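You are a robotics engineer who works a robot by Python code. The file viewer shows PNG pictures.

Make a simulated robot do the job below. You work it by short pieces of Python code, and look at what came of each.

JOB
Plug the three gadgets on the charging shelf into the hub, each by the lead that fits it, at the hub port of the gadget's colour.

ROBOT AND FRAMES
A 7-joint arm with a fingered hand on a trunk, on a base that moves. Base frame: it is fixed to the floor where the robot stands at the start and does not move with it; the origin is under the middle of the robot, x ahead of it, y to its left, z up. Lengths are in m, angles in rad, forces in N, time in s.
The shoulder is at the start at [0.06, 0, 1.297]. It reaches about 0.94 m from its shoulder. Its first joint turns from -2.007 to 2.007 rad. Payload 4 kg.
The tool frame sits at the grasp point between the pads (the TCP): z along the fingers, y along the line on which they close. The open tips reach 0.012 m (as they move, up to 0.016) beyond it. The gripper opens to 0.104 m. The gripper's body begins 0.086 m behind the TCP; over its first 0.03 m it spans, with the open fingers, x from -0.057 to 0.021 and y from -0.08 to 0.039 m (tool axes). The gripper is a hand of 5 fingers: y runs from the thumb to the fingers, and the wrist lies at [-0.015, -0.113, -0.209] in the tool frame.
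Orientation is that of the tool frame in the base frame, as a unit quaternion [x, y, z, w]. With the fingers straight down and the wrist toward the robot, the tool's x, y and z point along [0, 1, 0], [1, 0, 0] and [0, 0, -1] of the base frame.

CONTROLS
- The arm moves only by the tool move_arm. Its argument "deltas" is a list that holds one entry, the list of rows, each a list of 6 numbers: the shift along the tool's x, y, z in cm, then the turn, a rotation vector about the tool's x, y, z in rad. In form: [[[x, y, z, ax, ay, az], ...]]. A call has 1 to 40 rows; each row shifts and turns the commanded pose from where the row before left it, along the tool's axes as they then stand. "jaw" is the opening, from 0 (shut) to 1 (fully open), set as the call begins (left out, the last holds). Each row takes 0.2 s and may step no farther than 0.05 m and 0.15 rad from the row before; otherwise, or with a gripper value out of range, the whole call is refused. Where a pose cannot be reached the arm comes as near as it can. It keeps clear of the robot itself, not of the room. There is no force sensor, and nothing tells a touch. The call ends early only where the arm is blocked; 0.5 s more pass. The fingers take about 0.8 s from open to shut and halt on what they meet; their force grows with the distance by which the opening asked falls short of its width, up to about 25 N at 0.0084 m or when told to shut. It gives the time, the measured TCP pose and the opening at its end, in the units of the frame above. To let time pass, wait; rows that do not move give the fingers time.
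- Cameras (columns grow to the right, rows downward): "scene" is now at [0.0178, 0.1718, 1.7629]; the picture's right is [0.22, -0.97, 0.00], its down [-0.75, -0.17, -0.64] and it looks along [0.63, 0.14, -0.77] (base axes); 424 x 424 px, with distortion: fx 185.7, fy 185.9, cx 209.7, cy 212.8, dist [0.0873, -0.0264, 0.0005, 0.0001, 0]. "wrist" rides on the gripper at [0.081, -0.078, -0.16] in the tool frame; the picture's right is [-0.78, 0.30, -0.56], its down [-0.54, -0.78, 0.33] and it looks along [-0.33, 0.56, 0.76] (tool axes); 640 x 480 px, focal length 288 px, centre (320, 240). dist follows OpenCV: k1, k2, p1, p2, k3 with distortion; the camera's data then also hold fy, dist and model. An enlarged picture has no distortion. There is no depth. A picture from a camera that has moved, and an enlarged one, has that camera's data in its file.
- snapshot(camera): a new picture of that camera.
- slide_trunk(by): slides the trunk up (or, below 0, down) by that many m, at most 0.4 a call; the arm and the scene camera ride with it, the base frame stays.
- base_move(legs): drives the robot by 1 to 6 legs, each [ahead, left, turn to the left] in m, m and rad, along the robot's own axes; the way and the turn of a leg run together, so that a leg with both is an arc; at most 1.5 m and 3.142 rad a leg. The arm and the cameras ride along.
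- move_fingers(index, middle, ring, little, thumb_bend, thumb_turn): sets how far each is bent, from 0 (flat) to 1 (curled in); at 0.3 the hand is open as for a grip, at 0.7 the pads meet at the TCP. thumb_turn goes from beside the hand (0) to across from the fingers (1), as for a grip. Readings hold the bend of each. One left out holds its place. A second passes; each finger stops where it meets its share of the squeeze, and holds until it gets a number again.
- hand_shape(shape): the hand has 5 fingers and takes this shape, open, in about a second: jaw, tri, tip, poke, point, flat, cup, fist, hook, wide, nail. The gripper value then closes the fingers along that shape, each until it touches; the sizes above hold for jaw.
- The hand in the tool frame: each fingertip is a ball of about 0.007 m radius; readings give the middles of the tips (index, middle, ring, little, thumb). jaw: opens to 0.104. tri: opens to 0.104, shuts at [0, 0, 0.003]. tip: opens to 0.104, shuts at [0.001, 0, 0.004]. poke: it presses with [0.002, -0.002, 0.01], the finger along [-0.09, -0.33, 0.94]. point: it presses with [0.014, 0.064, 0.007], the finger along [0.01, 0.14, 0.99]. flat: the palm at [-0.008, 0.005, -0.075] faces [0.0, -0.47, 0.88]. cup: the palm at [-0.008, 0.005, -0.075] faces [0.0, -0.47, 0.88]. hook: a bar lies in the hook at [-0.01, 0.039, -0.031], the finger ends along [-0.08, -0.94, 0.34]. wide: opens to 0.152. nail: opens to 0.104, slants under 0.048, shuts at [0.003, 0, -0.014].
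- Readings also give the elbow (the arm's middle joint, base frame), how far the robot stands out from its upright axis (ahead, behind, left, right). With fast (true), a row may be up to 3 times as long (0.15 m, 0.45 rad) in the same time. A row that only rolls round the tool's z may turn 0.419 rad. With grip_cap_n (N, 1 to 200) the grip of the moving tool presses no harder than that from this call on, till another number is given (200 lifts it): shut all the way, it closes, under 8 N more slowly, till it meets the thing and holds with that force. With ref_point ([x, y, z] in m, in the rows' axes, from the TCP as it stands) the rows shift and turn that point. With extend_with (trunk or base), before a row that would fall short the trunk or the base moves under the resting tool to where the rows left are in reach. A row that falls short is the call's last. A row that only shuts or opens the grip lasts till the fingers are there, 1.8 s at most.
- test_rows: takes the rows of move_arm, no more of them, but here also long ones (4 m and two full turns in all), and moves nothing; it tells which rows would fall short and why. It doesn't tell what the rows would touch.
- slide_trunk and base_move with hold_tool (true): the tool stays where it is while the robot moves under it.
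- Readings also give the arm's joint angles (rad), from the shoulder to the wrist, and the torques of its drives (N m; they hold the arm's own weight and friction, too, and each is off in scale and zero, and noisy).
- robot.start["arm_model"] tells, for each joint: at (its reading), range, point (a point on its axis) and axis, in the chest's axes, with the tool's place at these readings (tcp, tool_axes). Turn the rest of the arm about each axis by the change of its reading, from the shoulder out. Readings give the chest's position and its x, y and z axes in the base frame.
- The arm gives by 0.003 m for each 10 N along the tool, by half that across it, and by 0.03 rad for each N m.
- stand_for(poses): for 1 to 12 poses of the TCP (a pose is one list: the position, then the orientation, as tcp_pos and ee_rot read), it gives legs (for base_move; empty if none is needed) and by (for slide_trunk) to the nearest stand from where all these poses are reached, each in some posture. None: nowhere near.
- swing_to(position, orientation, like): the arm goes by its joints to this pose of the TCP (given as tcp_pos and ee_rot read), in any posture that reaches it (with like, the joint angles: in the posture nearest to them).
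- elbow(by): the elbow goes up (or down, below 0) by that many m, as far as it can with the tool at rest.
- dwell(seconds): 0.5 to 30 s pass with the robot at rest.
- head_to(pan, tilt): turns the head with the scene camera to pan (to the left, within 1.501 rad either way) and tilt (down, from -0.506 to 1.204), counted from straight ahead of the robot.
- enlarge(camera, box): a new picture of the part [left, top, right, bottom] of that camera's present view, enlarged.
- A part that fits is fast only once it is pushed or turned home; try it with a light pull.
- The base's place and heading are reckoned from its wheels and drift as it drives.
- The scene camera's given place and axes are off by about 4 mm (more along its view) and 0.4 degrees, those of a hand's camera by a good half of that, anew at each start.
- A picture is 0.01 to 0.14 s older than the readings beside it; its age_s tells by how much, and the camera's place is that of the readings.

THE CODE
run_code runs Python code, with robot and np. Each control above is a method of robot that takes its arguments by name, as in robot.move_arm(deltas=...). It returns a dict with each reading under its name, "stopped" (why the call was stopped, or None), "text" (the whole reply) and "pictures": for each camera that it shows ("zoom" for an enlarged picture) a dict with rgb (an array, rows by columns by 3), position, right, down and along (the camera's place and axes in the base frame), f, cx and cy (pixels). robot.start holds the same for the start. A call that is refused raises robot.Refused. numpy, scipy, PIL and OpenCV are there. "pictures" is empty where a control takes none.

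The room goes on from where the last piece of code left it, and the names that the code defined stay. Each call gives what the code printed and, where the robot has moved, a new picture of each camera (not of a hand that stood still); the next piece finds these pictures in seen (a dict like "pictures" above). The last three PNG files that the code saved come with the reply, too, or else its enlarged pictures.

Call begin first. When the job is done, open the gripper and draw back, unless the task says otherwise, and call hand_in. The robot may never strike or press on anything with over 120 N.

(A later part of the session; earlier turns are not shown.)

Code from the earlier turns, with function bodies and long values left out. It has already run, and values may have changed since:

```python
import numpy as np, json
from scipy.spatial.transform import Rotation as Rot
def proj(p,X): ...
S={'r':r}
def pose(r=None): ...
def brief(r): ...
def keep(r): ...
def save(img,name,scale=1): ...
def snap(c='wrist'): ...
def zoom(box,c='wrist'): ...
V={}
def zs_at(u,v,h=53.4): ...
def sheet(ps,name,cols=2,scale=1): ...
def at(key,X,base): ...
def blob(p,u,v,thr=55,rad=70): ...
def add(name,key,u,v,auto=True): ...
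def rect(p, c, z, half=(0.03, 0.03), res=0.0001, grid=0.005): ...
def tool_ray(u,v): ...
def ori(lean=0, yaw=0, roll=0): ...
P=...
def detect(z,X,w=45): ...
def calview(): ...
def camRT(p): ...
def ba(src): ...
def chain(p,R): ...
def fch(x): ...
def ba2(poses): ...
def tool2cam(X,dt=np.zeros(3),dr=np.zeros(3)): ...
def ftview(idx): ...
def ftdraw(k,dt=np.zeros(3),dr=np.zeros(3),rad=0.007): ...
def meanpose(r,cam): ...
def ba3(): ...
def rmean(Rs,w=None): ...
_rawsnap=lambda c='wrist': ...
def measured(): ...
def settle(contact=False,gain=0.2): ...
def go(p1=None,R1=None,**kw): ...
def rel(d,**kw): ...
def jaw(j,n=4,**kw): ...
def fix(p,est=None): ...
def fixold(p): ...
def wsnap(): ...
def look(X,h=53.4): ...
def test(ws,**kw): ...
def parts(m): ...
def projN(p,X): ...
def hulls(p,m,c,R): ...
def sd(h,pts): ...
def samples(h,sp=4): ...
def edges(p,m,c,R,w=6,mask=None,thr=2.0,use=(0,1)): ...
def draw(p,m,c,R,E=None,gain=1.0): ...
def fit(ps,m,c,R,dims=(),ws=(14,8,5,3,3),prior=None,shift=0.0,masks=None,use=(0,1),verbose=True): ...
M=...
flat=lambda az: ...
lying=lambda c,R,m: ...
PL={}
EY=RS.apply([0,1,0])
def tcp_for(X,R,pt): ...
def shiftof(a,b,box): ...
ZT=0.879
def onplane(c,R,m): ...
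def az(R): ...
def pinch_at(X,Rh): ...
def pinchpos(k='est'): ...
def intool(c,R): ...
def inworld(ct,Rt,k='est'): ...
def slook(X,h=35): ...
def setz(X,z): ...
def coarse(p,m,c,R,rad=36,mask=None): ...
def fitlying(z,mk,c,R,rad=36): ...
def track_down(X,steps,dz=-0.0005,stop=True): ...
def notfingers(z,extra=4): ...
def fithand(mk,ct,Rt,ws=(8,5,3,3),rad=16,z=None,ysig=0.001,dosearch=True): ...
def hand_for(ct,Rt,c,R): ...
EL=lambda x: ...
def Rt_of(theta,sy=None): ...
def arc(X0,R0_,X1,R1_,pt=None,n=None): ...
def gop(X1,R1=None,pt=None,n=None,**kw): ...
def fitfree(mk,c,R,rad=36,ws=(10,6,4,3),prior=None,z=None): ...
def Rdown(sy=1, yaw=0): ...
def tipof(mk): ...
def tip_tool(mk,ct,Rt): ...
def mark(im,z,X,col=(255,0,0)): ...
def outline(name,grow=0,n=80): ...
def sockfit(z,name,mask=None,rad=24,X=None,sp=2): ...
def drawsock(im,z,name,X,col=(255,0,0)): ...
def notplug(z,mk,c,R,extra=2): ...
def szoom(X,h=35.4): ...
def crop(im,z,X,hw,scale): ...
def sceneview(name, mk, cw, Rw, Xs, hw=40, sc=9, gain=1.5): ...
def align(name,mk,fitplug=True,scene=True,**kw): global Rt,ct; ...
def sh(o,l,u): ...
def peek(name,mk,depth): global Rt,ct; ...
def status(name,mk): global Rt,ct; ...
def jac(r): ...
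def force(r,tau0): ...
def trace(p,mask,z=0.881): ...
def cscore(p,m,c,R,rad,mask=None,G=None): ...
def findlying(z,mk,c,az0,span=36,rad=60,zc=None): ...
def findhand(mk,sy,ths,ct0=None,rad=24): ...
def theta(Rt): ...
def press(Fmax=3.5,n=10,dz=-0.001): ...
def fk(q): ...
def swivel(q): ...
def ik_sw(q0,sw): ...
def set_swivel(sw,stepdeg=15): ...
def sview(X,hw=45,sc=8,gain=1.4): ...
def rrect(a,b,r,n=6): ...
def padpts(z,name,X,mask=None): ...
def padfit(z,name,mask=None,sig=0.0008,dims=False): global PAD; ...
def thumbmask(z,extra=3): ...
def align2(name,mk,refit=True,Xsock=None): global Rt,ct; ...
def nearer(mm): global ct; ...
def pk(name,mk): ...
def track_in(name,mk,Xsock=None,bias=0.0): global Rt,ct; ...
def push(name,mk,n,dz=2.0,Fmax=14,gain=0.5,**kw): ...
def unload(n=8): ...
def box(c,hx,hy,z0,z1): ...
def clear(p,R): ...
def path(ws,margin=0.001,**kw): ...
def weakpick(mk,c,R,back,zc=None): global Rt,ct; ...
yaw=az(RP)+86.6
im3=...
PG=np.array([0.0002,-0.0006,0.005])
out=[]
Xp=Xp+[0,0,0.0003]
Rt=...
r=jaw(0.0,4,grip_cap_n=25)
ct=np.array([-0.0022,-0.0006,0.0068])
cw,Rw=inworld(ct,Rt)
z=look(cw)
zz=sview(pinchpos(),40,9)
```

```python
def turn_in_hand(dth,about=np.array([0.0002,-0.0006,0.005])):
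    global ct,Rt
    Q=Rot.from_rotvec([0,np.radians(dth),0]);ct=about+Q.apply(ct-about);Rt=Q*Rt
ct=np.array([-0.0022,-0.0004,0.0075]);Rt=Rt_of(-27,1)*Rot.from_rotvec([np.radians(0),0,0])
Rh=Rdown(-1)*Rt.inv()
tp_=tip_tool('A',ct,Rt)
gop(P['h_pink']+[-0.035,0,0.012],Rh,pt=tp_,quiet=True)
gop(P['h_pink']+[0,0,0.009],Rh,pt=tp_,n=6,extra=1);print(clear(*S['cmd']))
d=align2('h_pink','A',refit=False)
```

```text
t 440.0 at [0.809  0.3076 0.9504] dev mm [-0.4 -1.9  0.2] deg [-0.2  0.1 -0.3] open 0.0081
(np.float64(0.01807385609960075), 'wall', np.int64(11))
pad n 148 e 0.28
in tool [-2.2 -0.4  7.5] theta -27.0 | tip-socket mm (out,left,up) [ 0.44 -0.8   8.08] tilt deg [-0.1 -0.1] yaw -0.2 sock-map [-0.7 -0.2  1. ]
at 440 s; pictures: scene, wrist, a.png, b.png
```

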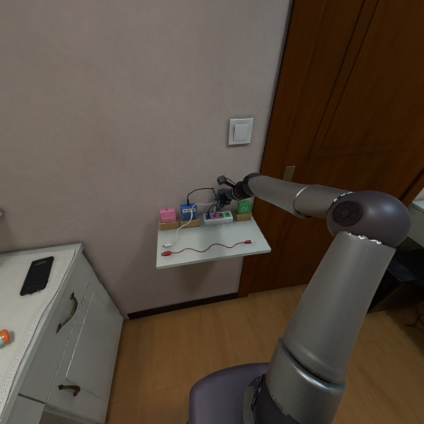

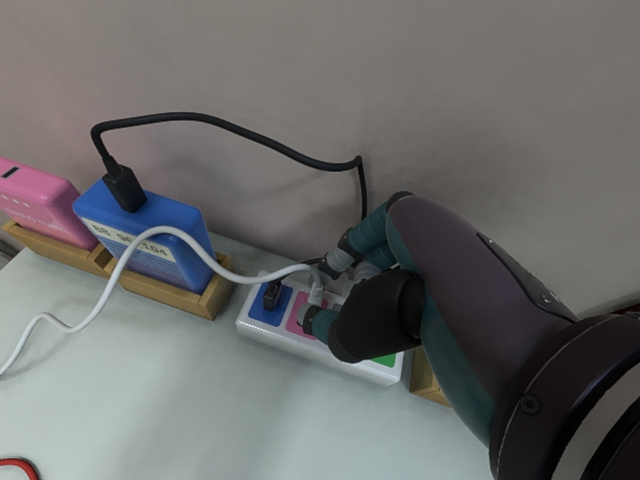

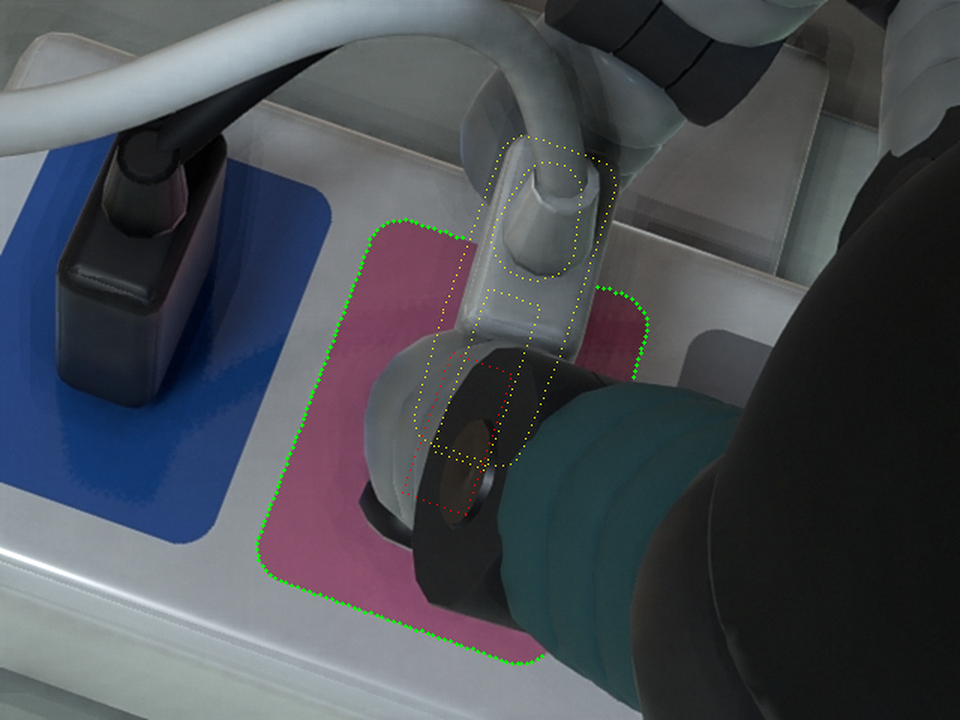

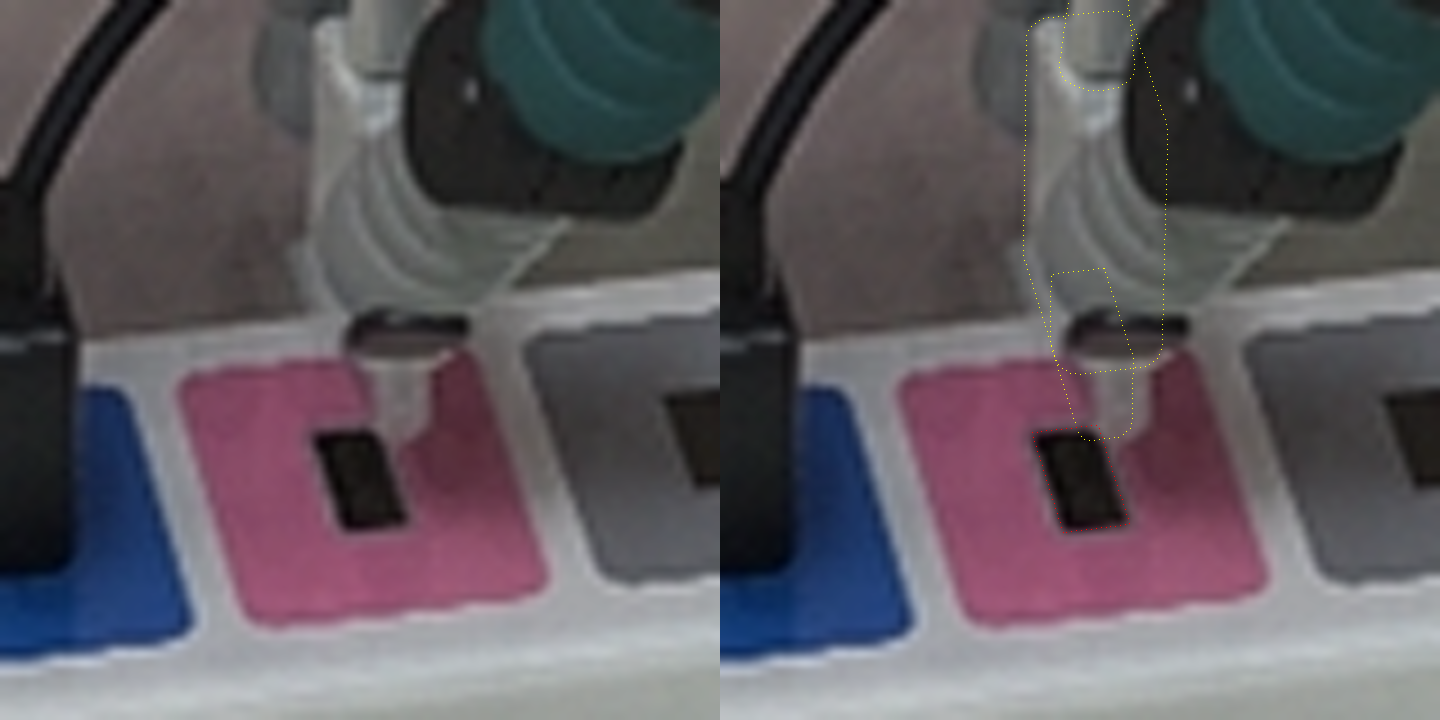

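```python
def shift_in_hand(o,l,u):
    global ct
    ct=ct+S['est'][1].inv().apply(sh(o,l,u))
turn_in_hand(-1.3);shift_in_hand(0,-0.9,0)
def goto_above(mk,sy,h,off=(0,0),Xs=None):
    Xs=S['Xs'] if Xs is None else Xs
    corr=S['cmd'][0]-S['est'][0]
    Rh=Rdown(sy)*Rt.inv()*(S['est'][1].inv()*S['cmd'][1])
    gop(Xs+corr+sh(off[0],off[1],h),Rh,pt=tip_tool(mk,ct,Rt),n=3,extra=1)
goto_above('A',-1,2.8)
d=align2('h_pink','A',refit=False)
```

```text
t 441.2 at [0.8096 0.3108 0.9459] dev mm [0.8 0.2 0.9] deg [ 0.1 -0.  -0. ] open 0.0081
pad n 144 e 0.22
in tool [-3.1 -0.4  7. ] theta -28.3 | tip-socket mm (out,left,up) [0.08 0.96 3.47] tilt deg [0.1 0.1] yaw 0.1 sock-map [-0.2 -0.5  0.7]
at 441 s; pictures: scene, wrist, a.png, b.png
```

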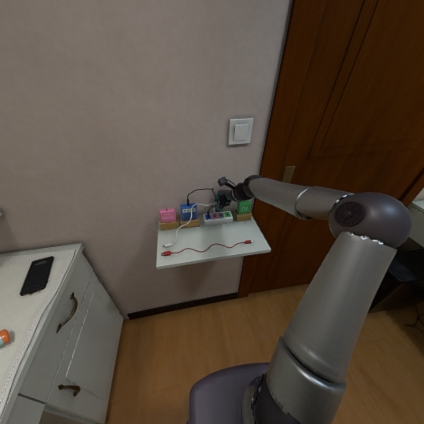

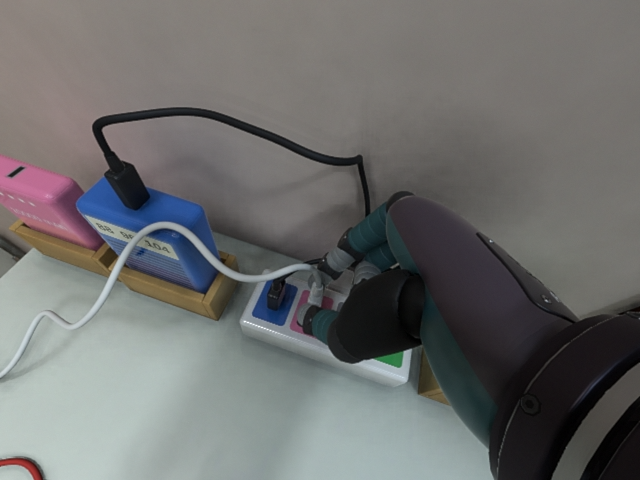

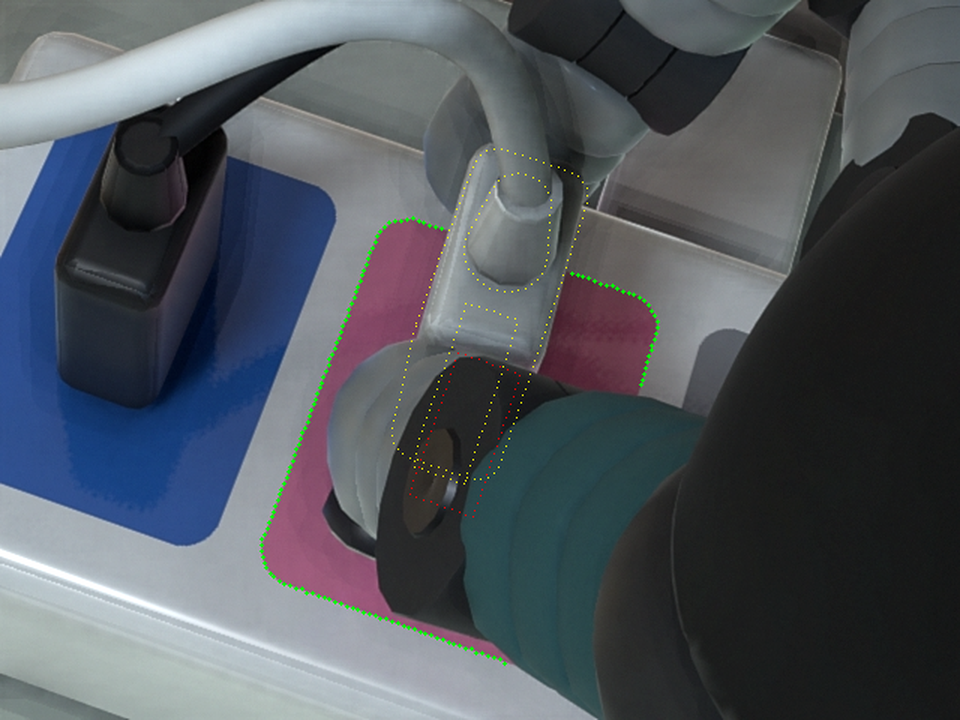

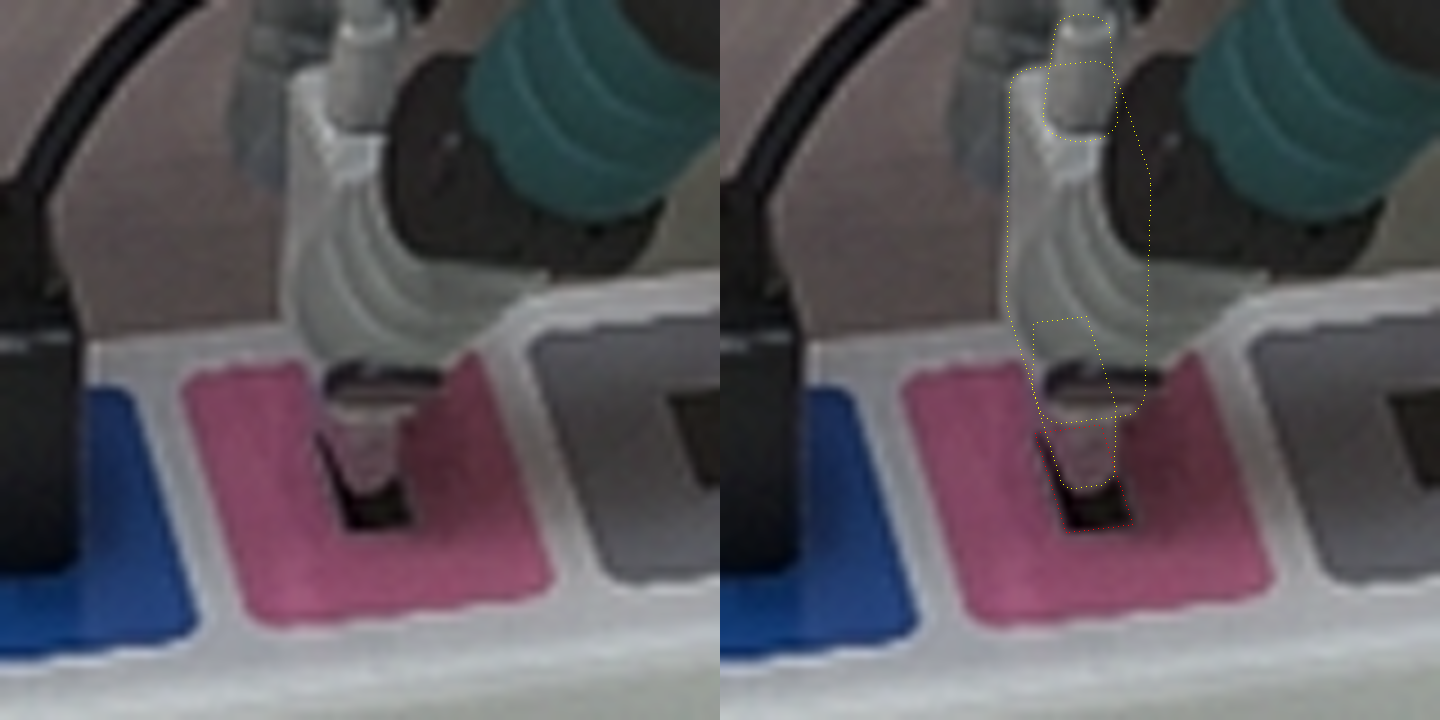

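```python
shift_in_hand(0,-0.25,0);turn_in_hand(-0.4)
tau0=np.array(S['r']['joint torques'])
r=path([(S['cmd'][0]+sh(0.1,-0.6,-1),None),(S['cmd'][0]+sh(0.1,-0.6,-6.5),None)],step=0.0012,extra=1,contact=True)
pk('h_pink','A')
```

```text
t 442.8 at [0.8087 0.3103 0.9402] dev mm [-0.4  0.2  1.6] deg [ 0.2 -0.1  0. ] open 0.0081
face-socket (nominal) [-0.4  0.3  7.3] force [-1.8 -1.4  4.7]
at 443 s; pictures: scene, wrist, a.png
```

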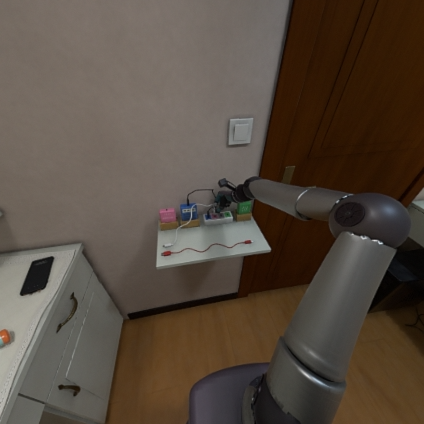

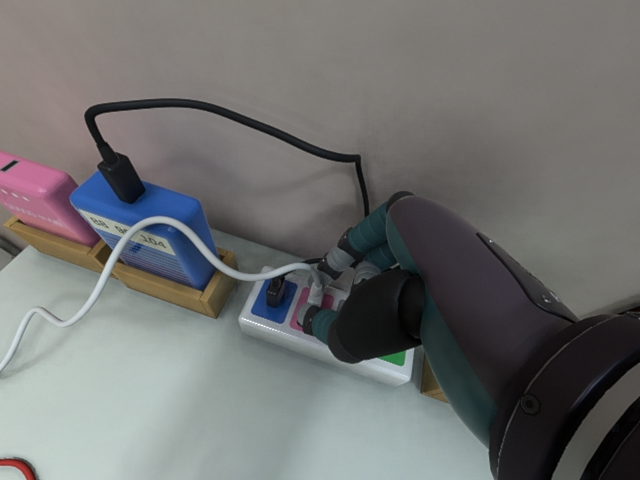

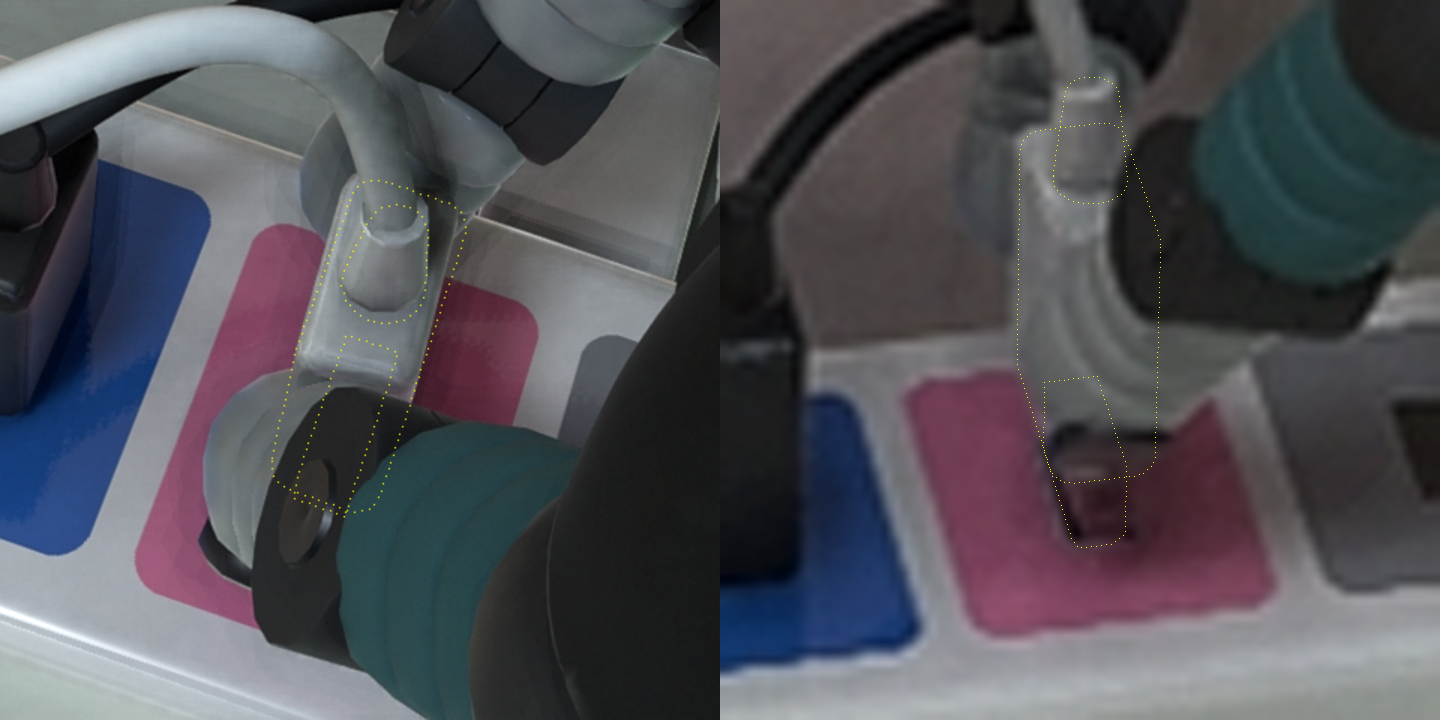

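```python
za=sview(P['h_pink']+[0,0,0.014],40,9)
r=rel(sh(0.3,0,-2),step=0.001,extra=1,contact=True)
pk('h_pink','A')
zb=sview(P['h_pink']+[0,0,0.014],40,9)
print(shiftof(za['rgb'],zb['rgb'],(320,70,420,230)))
```

```text
t 443.7 at [0.8094 0.3104 0.9385] dev mm [-0.   0.3  1.8] deg [ 0.2 -0.1 -0. ] open 0.0081
face-socket (nominal) [0.3 0.3 5.5] force [-1.2 -0.7  5.6]
(array([-1.238 ,  8.0212]), np.float32(0.97910535))
at 444 s; pictures: scene, wrist, a.png
```

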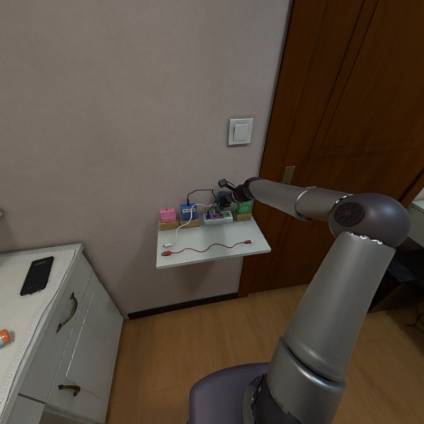

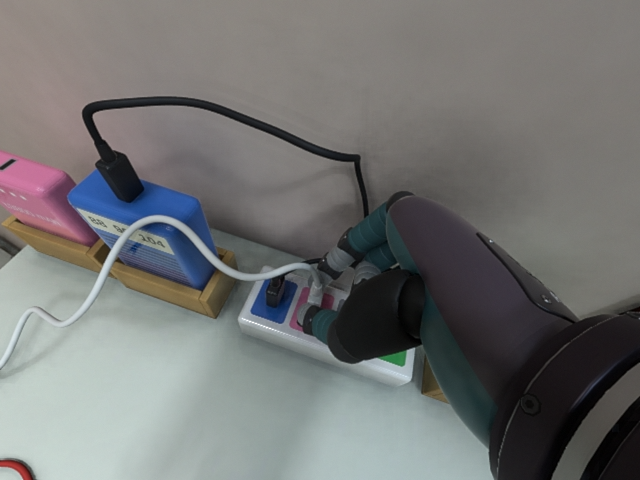

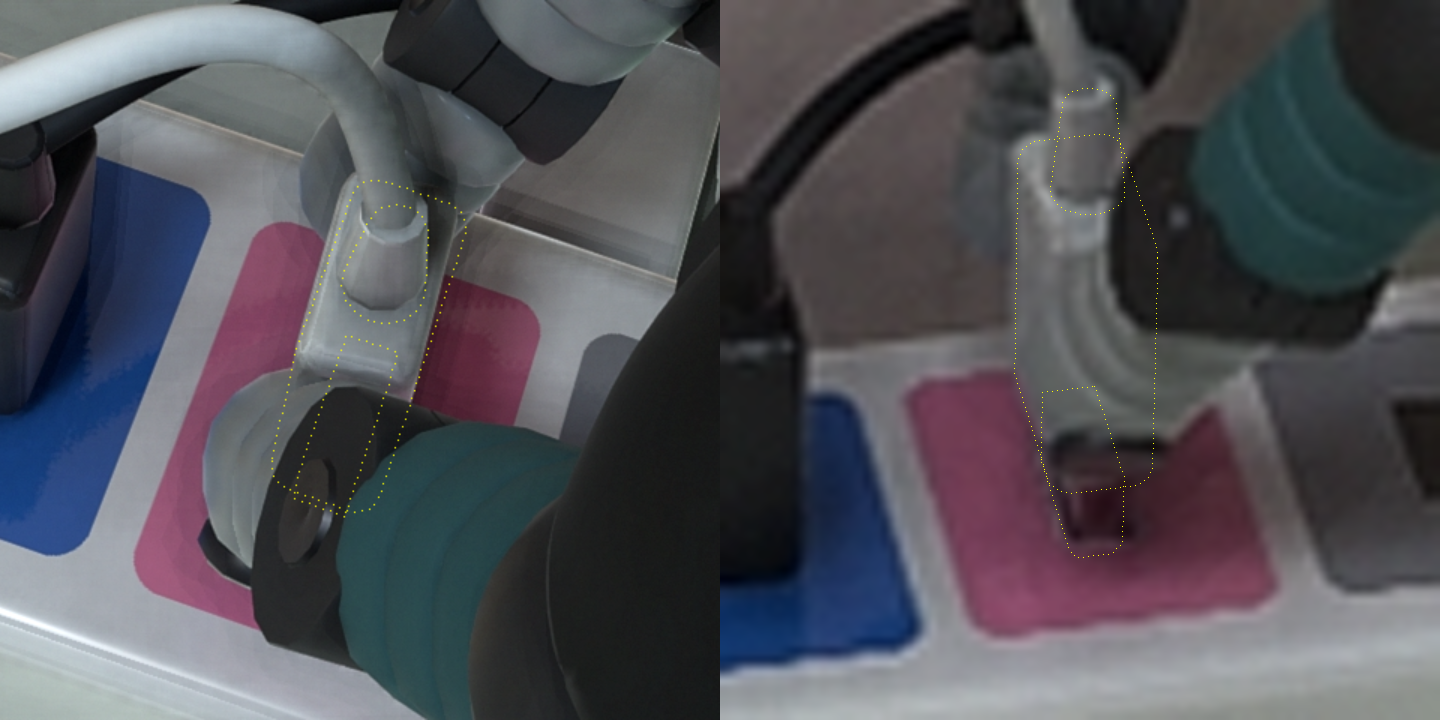

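```python
def spush(name,ref,boxp,n,dz=2.0,Fmax=15,ygoal=0.0,gain=0.5):
    X=P[name]+[0,0,0.014];e=proj(ref,X+[0,0,-0.001])-proj(ref,X);ey=proj(ref,X+EY*0.001)-proj(ref,X);A=np.array([e,ey]).T;lat=0
    for k in range(n):
        r=rel(sh(0,lat,-dz),step=0.001,extra=1,contact=True,quiet=True)
        zb=sview(X,40,9);s_,sc=shiftof(ref['rgb'],zb['rgb'],boxp);s_=s_-(proj(zb,X)-proj(ref,X))*0
        dn,lf=np.linalg.solve(A,s_);F=force(r,tau0)
        print('down %.1f left %.1f (%.2f)'%(dn,lf,sc),'F',F.round(1));lat=float(np.clip(-(lf-ygoal)*gain,-0.4,0.4))
        if F[2]>Fmax: break
spush('h_pink',zb,(315,85,410,235),5,Fmax=13)
pk('h_pink','A')
```

```text
t 444.6 at [0.8096 0.3105 0.9381] dev mm [0.2 0.4 3.5] deg [ 0.2 -0.2  0. ] open 0.0082
down 0.1 left 0.3 (0.97) F [-1.4 -0.8  6.9]
t 445.5 at [0.8102 0.3106 0.9367] dev mm [0.8 0.7 4.1] deg [ 0.3 -0.3 -0. ] open 0.0082
down 1.1 left 0.3 (0.97) F [-1.5 -0.6  8.5]
t 446.5 at [0.8099 0.3098 0.9354] dev mm [0.5 0.  4.8] deg [ 0.3 -0.4 -0.1] open 0.0082
down 1.9 left -0.1 (0.97) F [-0.9 -0.3 10.5]
t 447.6 at [0.8097 0.31   0.9319] dev mm [0.3 0.1 3.3] deg [ 0.3 -0.3 -0.1] open 0.0082
down 4.9 left -0.4 (0.96) F [-1.5 -0.7 10.2]
t 448.5 at [0.8096 0.3093 0.9311] dev mm [ 0.2 -0.7  4.5] deg [ 0.3 -0.4 -0.1] open 0.0085
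down 6.3 left -0.3 (0.96) F [-0.7 -0.2 10.2]
face-socket (nominal) [ 0.6 -0.7 -1.8] force [-0.7 -0.2 10.2]
at 449 s; pictures: scene, wrist, a.png
```

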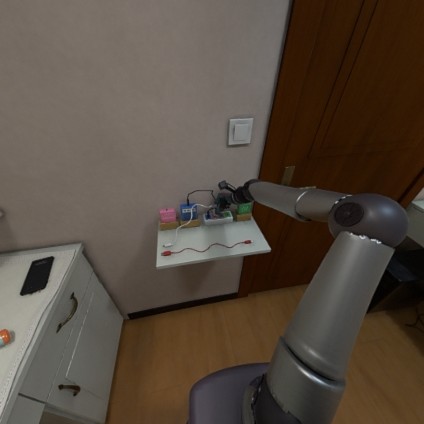

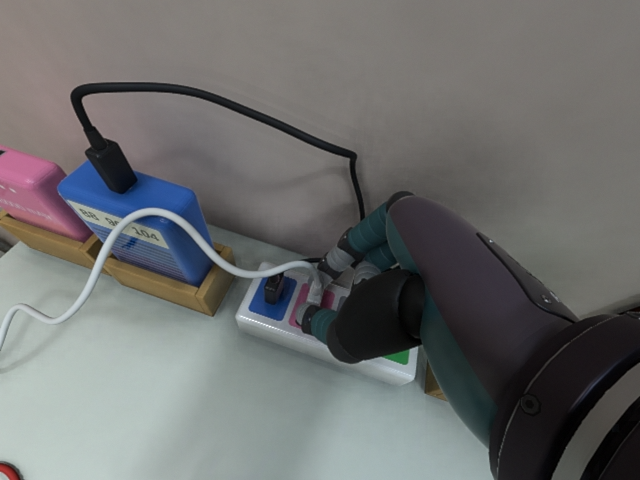

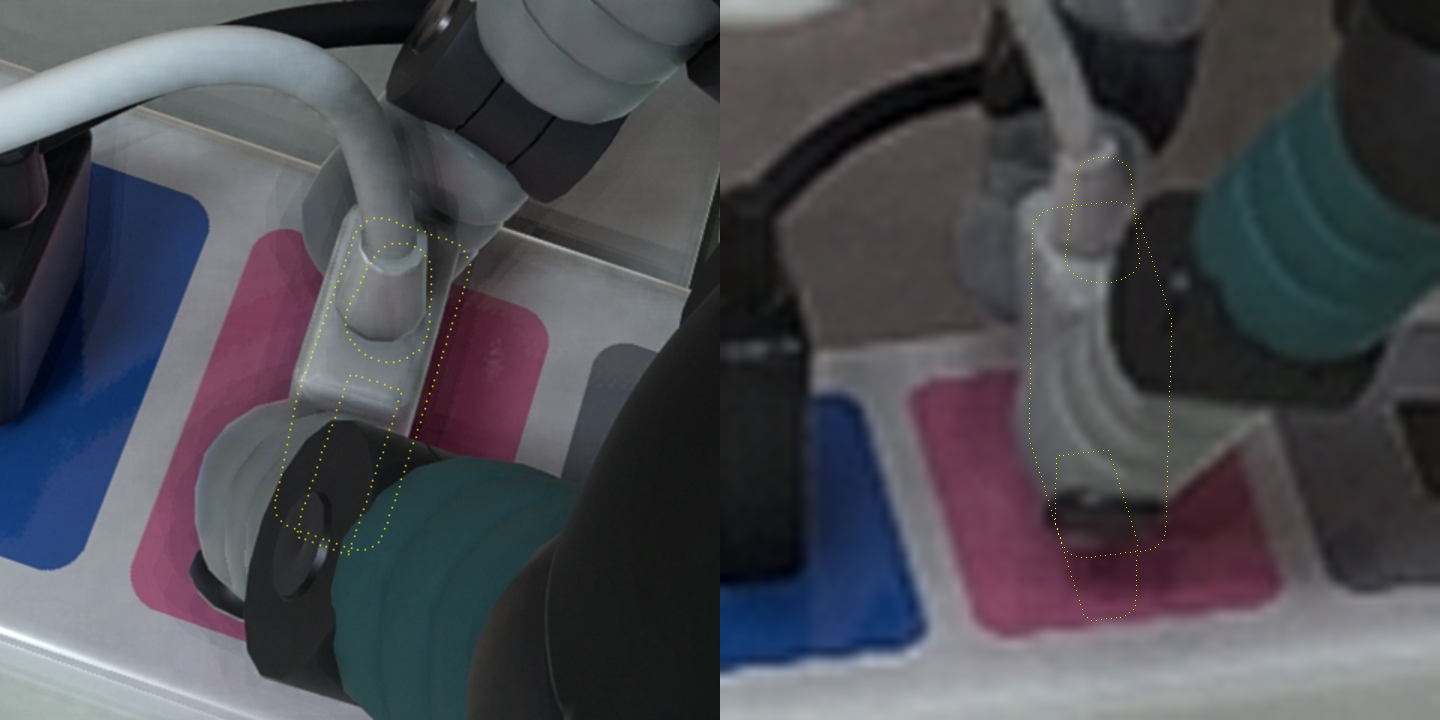

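```python
def srel(name,ref,boxp,boxb):
    X=P[name]+[0,0,0.014];e=proj(ref,X+[0,0,-0.001])-proj(ref,X);ey=proj(ref,X+EY*0.001)-proj(ref,X);A=np.array([e,ey]).T
    zb=sview(X,40,9);s_,sc=shiftof(ref['rgb'],zb['rgb'],boxp);b_,sb=shiftof(ref['rgb'],zb['rgb'],boxb)
    dn,lf=np.linalg.solve(A,s_-b_);F=force(S['r'],tau0);print('down %.1f left %.1f (%.2f %.2f)'%(dn,lf,sc,sb),'F',F.round(1),'dev',(S['dev']*1000).round(1));return dn,lf,F
ref=sview(P['h_pink']+[0,0,0.014],40,9);bp=(300,150,395,290);bb=(150,570,330,690)
for k in range(3):
    rel(sh(0,0,-1.6),step=0.001,extra=1,contact=True,quiet=True);dn,lf,F=srel('h_pink',ref,bp,bb)
    if F[2]>14.5: break
unload();srel('h_pink',ref,bp,bb)
for k in range(2):
    rel(sh(0,0,0.7),extra=1,contact=True,quiet=True);dn,lf,F=srel('h_pink',ref,bp,bb)
    if F[2]<-2: break
```

```text
t 449.2 at [0.8096 0.3092 0.9309] dev mm [ 0.2 -0.8  5.9] deg [ 0.3 -0.5 -0.1] open 0.0085
down 0.2 left -0.2 (0.96 1.00) F [-0.6 -0.3 11.6] dev [ 0.2 -0.8  5.9]
t 449.9 at [0.8103 0.3088 0.9301] dev mm [ 0.9 -1.3  6.7] deg [ 0.3 -0.5 -0. ] open 0.0085
down 0.7 left -0.4 (0.96 1.00) F [-1.7 -0.4 15.2] dev [ 0.9 -1.3  6.7]
t 451.0 at [0.8102 0.3088 0.9304] dev mm [ 0.8 -1.2  4. ] deg [ 0.2 -0.5 -0.1] open 0.0085
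unloaded [ 0.7 -0.4  0.2] [ 0.2 -1.3 -0.3]
down 0.8 left -0.7 (0.95 1.00) F [ 0.7 -0.4  0.2] dev [ 0.2 -1.3 -0.3]
down 0.8 left -0.7 (0.94 1.00) F [ 0.8 -0.5 -0.2] dev [ 0.2 -1.2 -1. ]
down 0.8 left -0.7 (0.95 1.00) F [ 0.2 -1.  -2.1] dev [ 0.2 -0.7 -2. ]
at 455 s; pictures: scene, wrist, 1014_zoom.png, 1018_zoom.png, 1022_zoom.png
```

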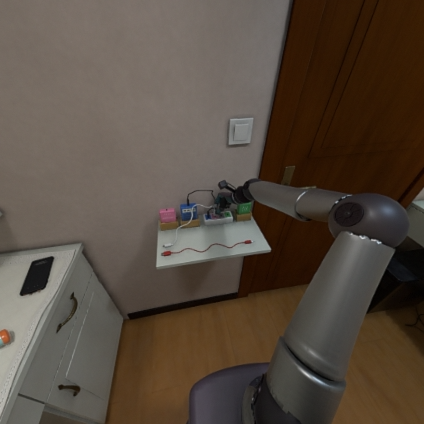

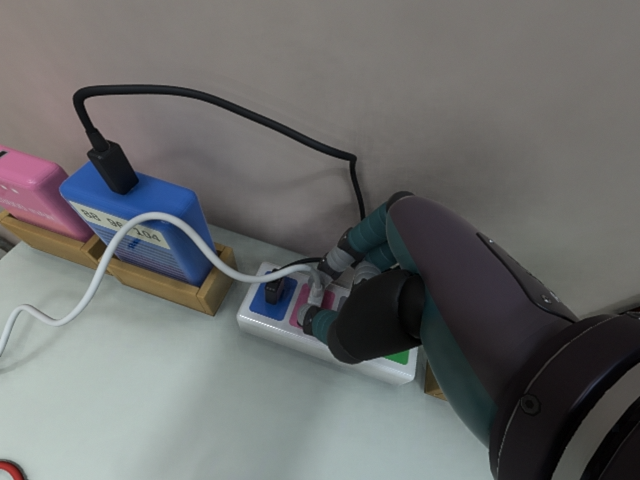

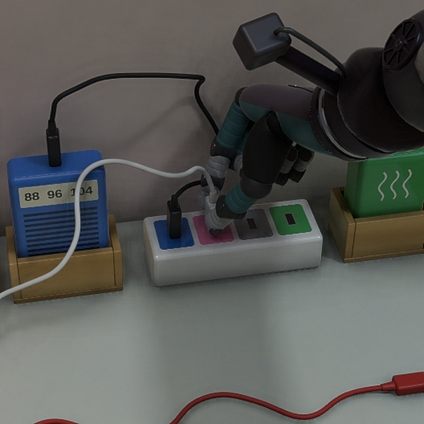

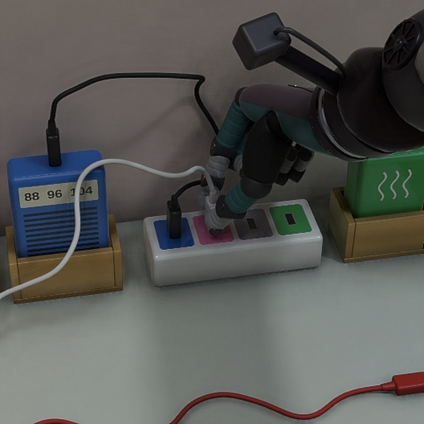

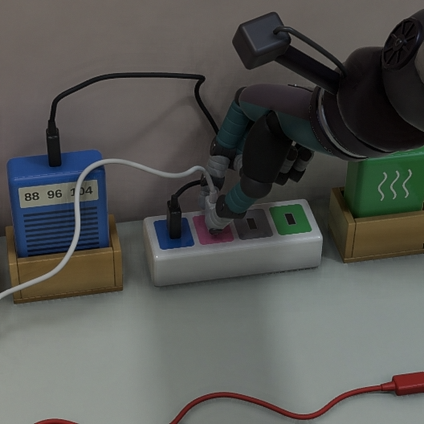

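```python
rel(sh(0,0.4,-6),step=0.0015,extra=1,contact=True,quiet=True)
for k in range(3):
    rel(sh(0,0,-1.6),step=0.001,extra=1,contact=True,quiet=True);dn,lf,F=srel('h_pink',ref,bp,bb)
    if F[2]>15: break
unload();srel('h_pink',ref,bp,bb)
jaw(0.24,6);settle(True)
cR=S['cmd'][1]
rel(cR.apply([0,0,-0.02])+[0,-0.012,0],step=0.005,quiet=True)
rel([0,-0.012,0.006],step=0.005,quiet=True)
save(slook([0.78,0.33,0.95],40)['rgb'],'b.png',2)
```

```text
t 456.1 at [0.8097 0.3098 0.9313] dev mm [ 0.3 -0.6  3.8] deg [ 0.4 -0.4 -0.1] open 0.0084
t 456.9 at [0.81   0.3099 0.9309] dev mm [ 0.7 -0.6  4.9] deg [ 0.3 -0.4  0.1] open 0.0084
down 0.9 left -0.4 (0.95 1.00) F [-4.2 -2.3 11.6] dev [ 0.7 -0.6  4.9]
t 457.5 at [0.8095 0.3095 0.9308] dev mm [ 0.1 -0.9  6.4] deg [ 0.2 -0.5 -0.1] open 0.0085
down 1.0 left -0.2 (0.97 1.00) F [-2.1 -1.3 13.5] dev [ 0.1 -0.9  6.4]
t 458.2 at [0.8097 0.3096 0.9306] dev mm [ 0.3 -0.9  7.9] deg [ 0.3 -0.5 -0. ] open 0.0085
down 1.0 left -0.1 (0.96 1.00) F [-3.2 -1.2 15.7] dev [ 0.3 -0.9  7.9]
t 459.3 at [0.8095 0.3093 0.9309] dev mm [ 0.1 -1.1  5.2] deg [ 0.2 -0.4 -0.1] open 0.0085
unloaded [ 0.3 -0.7  1.5] [ 0.2 -0.1  1.4]
down 1.0 left -0.3 (0.95 1.00) F [ 0.3 -0.7  1.5] dev [ 0.2 -0.1  1.4]
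at 466 s; pictures: scene, wrist, b.png
```

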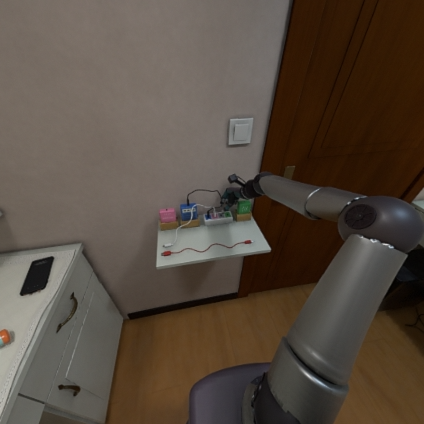

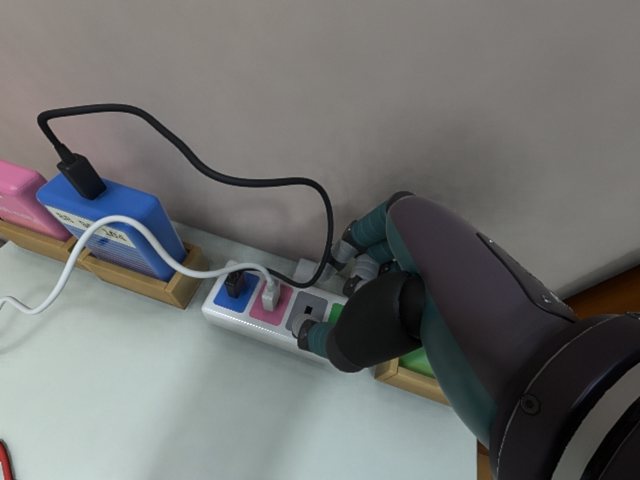

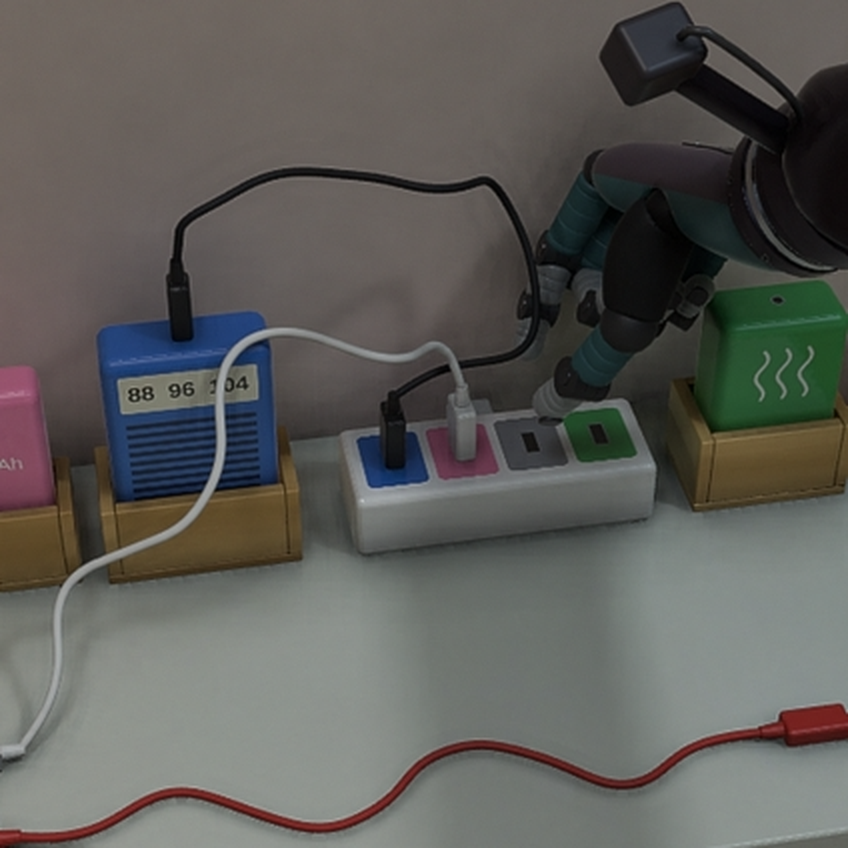

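```python
print(clear(*S['cmd']))
path([(S['cmd'][0]+[0,-0.008,0.02],None),(S['cmd'][0]+[0,-0.04,0.06],None),(S['cmd'][0]+[-0.09,-0.05,0.065],None)],step=0.01)
save(slook([0.76,0.36,0.95],55)['rgb'],'b.png',2)
gop([0.66,0.30,1.0],ori(0),quiet=True)
gop([0.66,0.47,0.99],ori(0),quiet=True)
V['J']=wsnap();save(V['J']['rgb'],'a.png')
```

```text
(np.float64(0.0024172998974950465), 'green', np.int64(13))
t 470.2 at [0.7215 0.2258 1.0188] dev mm [ 1.6 -1.1  0.1] deg [ 0.1 -0.1 -0. ] open 0.0249
at 476 s; pictures: scene, wrist, b.png, a.png
```

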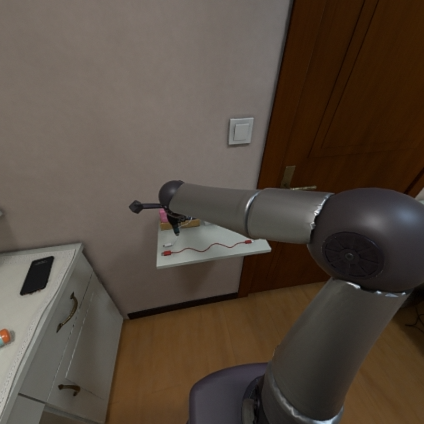

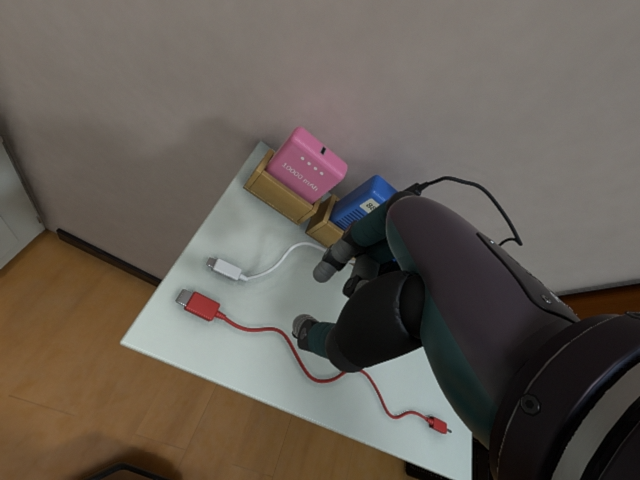

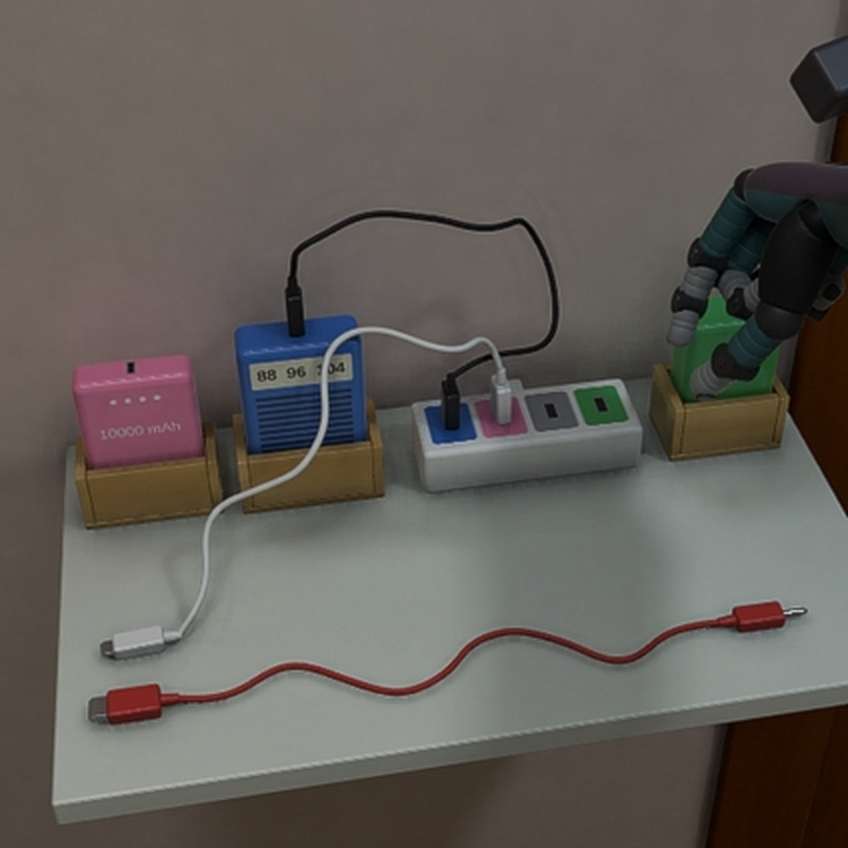

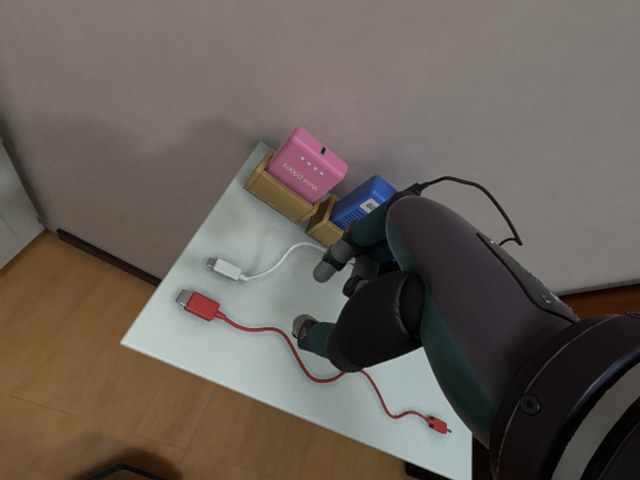

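```python
jaw(0.2,4)
gop([0.68,0.49,0.935],ori(0),quiet=True)
z=look(PL['rA'][0]);cA,RA,im0=findlying(z,'A',[0.6449,0.5174,0.8835],93.4,span=8,rad=30)
z=look([0.683,0.515,0.8835]);c,R,im1=findlying(z,'wC',[0.683,0.515,0.8835],93.4,span=16,rad=42)
ims=weakpick('wC',c,R,0.004)
sheet([im0,im1]+ims,'a.png')
```

```text
fit c [0.6442 0.517  0.8832] axis [-0.0617  0.9981  0.0063] wdir [-0.9981 -0.0618  0.0081] {} rms 0.26 n 209
az 93.5
fit c [0.6849 0.5166 0.8825] axis [-0.1321  0.9912  0.0006] wdir [-0.9912 -0.1321 -0.0041] {} rms 0.32 n 160
az 97.6
fit c [0.685  0.5157 0.883 ] axis [-0.1334  0.9911 -0.0015] wdir [-0.9911 -0.1334 -0.0018] {} rms 0.36 n 165
az 97.7
t 482.4 at [0.6855 0.5103 0.8923] dev mm [-0.2 -0.4  0.2] deg [-0.2  0.2 -0.2] open 0.0199
fit c [0.6846 0.5156 0.8825] axis [-0.13    0.9915 -0.0036] wdir [-0.9915 -0.13   -0.0034] {} rms 0.35 n 179
az 97.5
[ 0.0054 -0.0002  0.0097]
at 482 s; pictures: scene, wrist, a.png
```

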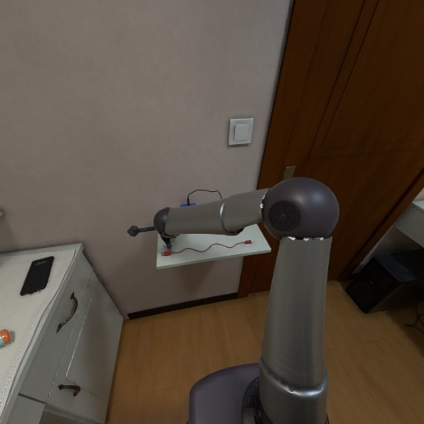

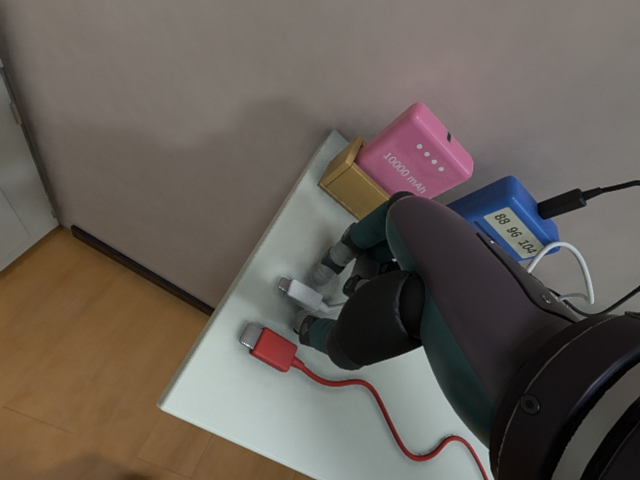

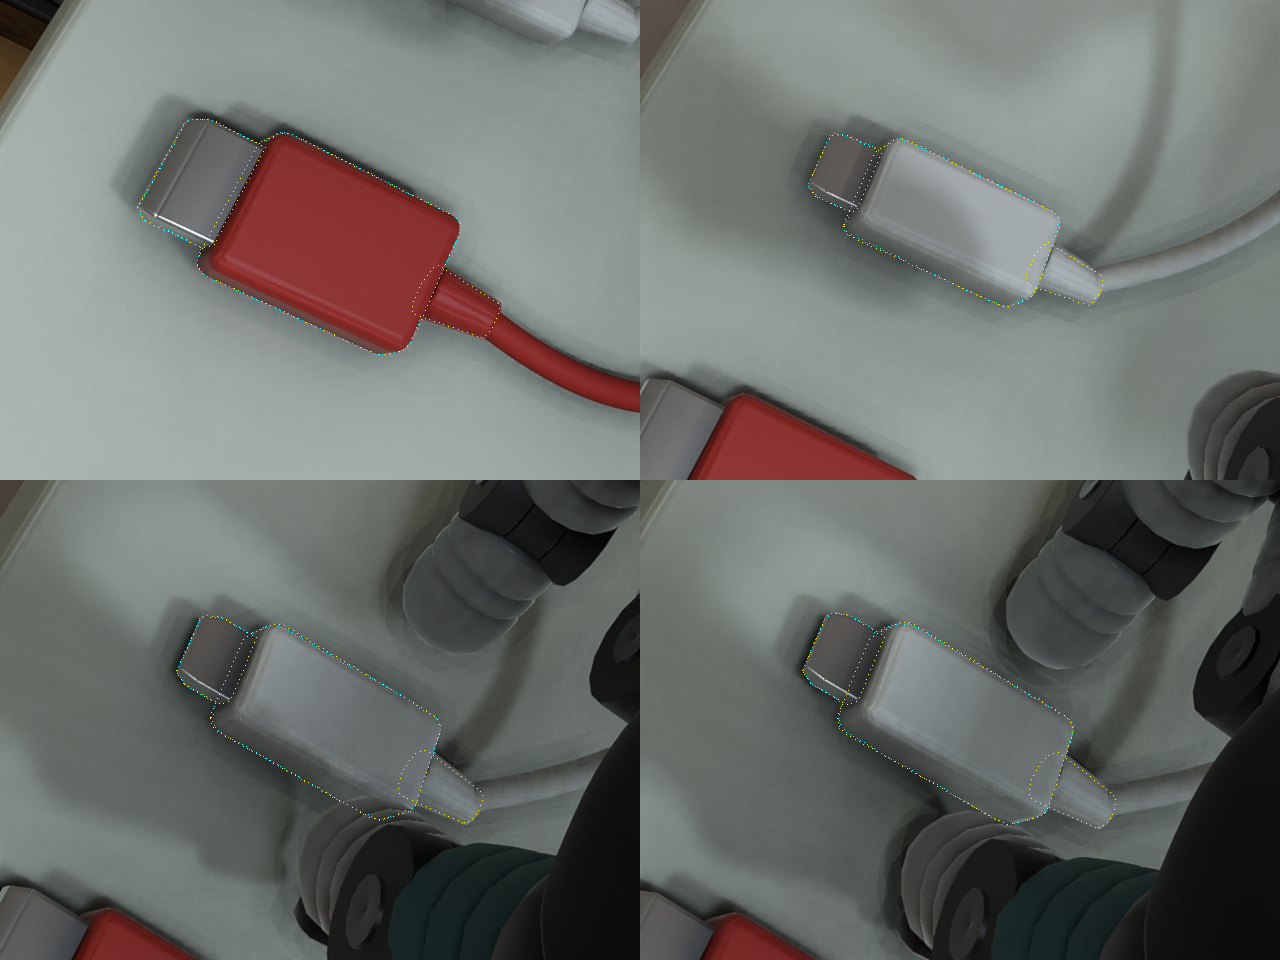

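```python
r=jaw(0.0,6,grip_cap_n=4);print(r['opening'],r['fingertips'][0],r['fingertips'][4])
rel([0,0,0.016],step=0.003,quiet=True)
ct,Rt,im1=fithand('wC',ct,Rt,ws=(10,6,4,3),rad=20)
yaw=az(RA)-93.4;Rh=ori(0,yaw)
tgt=setz(cA,ZT+0.0135)+EY*0.005
gop(tgt+[0,0,0.006],Rh,pt=ct,n=6,extra=1)
z=look(cA+[0,0,0.008]);mk_=notplug(z,'wC',*inworld(ct,Rt),4);mf=notfingers(z)
m,cA2,RA2,ims=fit([z],M['A'],cA,RA,prior=onplane,ws=(14,8,5,3),masks=[lambda q:mk_(q)&mf(q)])
tgt=setz(cA2,ZT+0.0135)+EY*0.005+S['cmd'][0]-S['est'][0]
gop(tgt,Rh,pt=ct,n=3,extra=1,contact=True)
ct,Rt,im2=fithand('wC',ct,Rt,ws=(10,6,4,3),rad=20)
sheet([im1,ims[0],im2],'a.png')
```

```text
0.0089 [0.0019, 0.011, 0.004] [0.0006, -0.0126, 0.0032]
in tool mm [ 5.1 -0.1 10. ] theta 89.4 yskew -1.3 roll -7.3
t 487.5 at [0.6442 0.516  0.9094] dev mm [-0.2 -0.8  0.9] deg [-0.1  0.2  0.1] open 0.0085
fit c [0.6436 0.5162 0.8836] axis [-0.064   0.998   0.0003] wdir [-0.998  -0.064   0.0004] {} rms 0.18 n 89
t 488.7 at [0.6443 0.5158 0.901 ] dev mm [ 0.5 -0.6 -1.2] deg [-0.1  0.3  0.1] open 0.0085
in tool mm [ 4.8  0.2 10.6] theta 85.1 yskew 0.1 roll -0.5
at 489 s; pictures: scene, wrist, a.png
```

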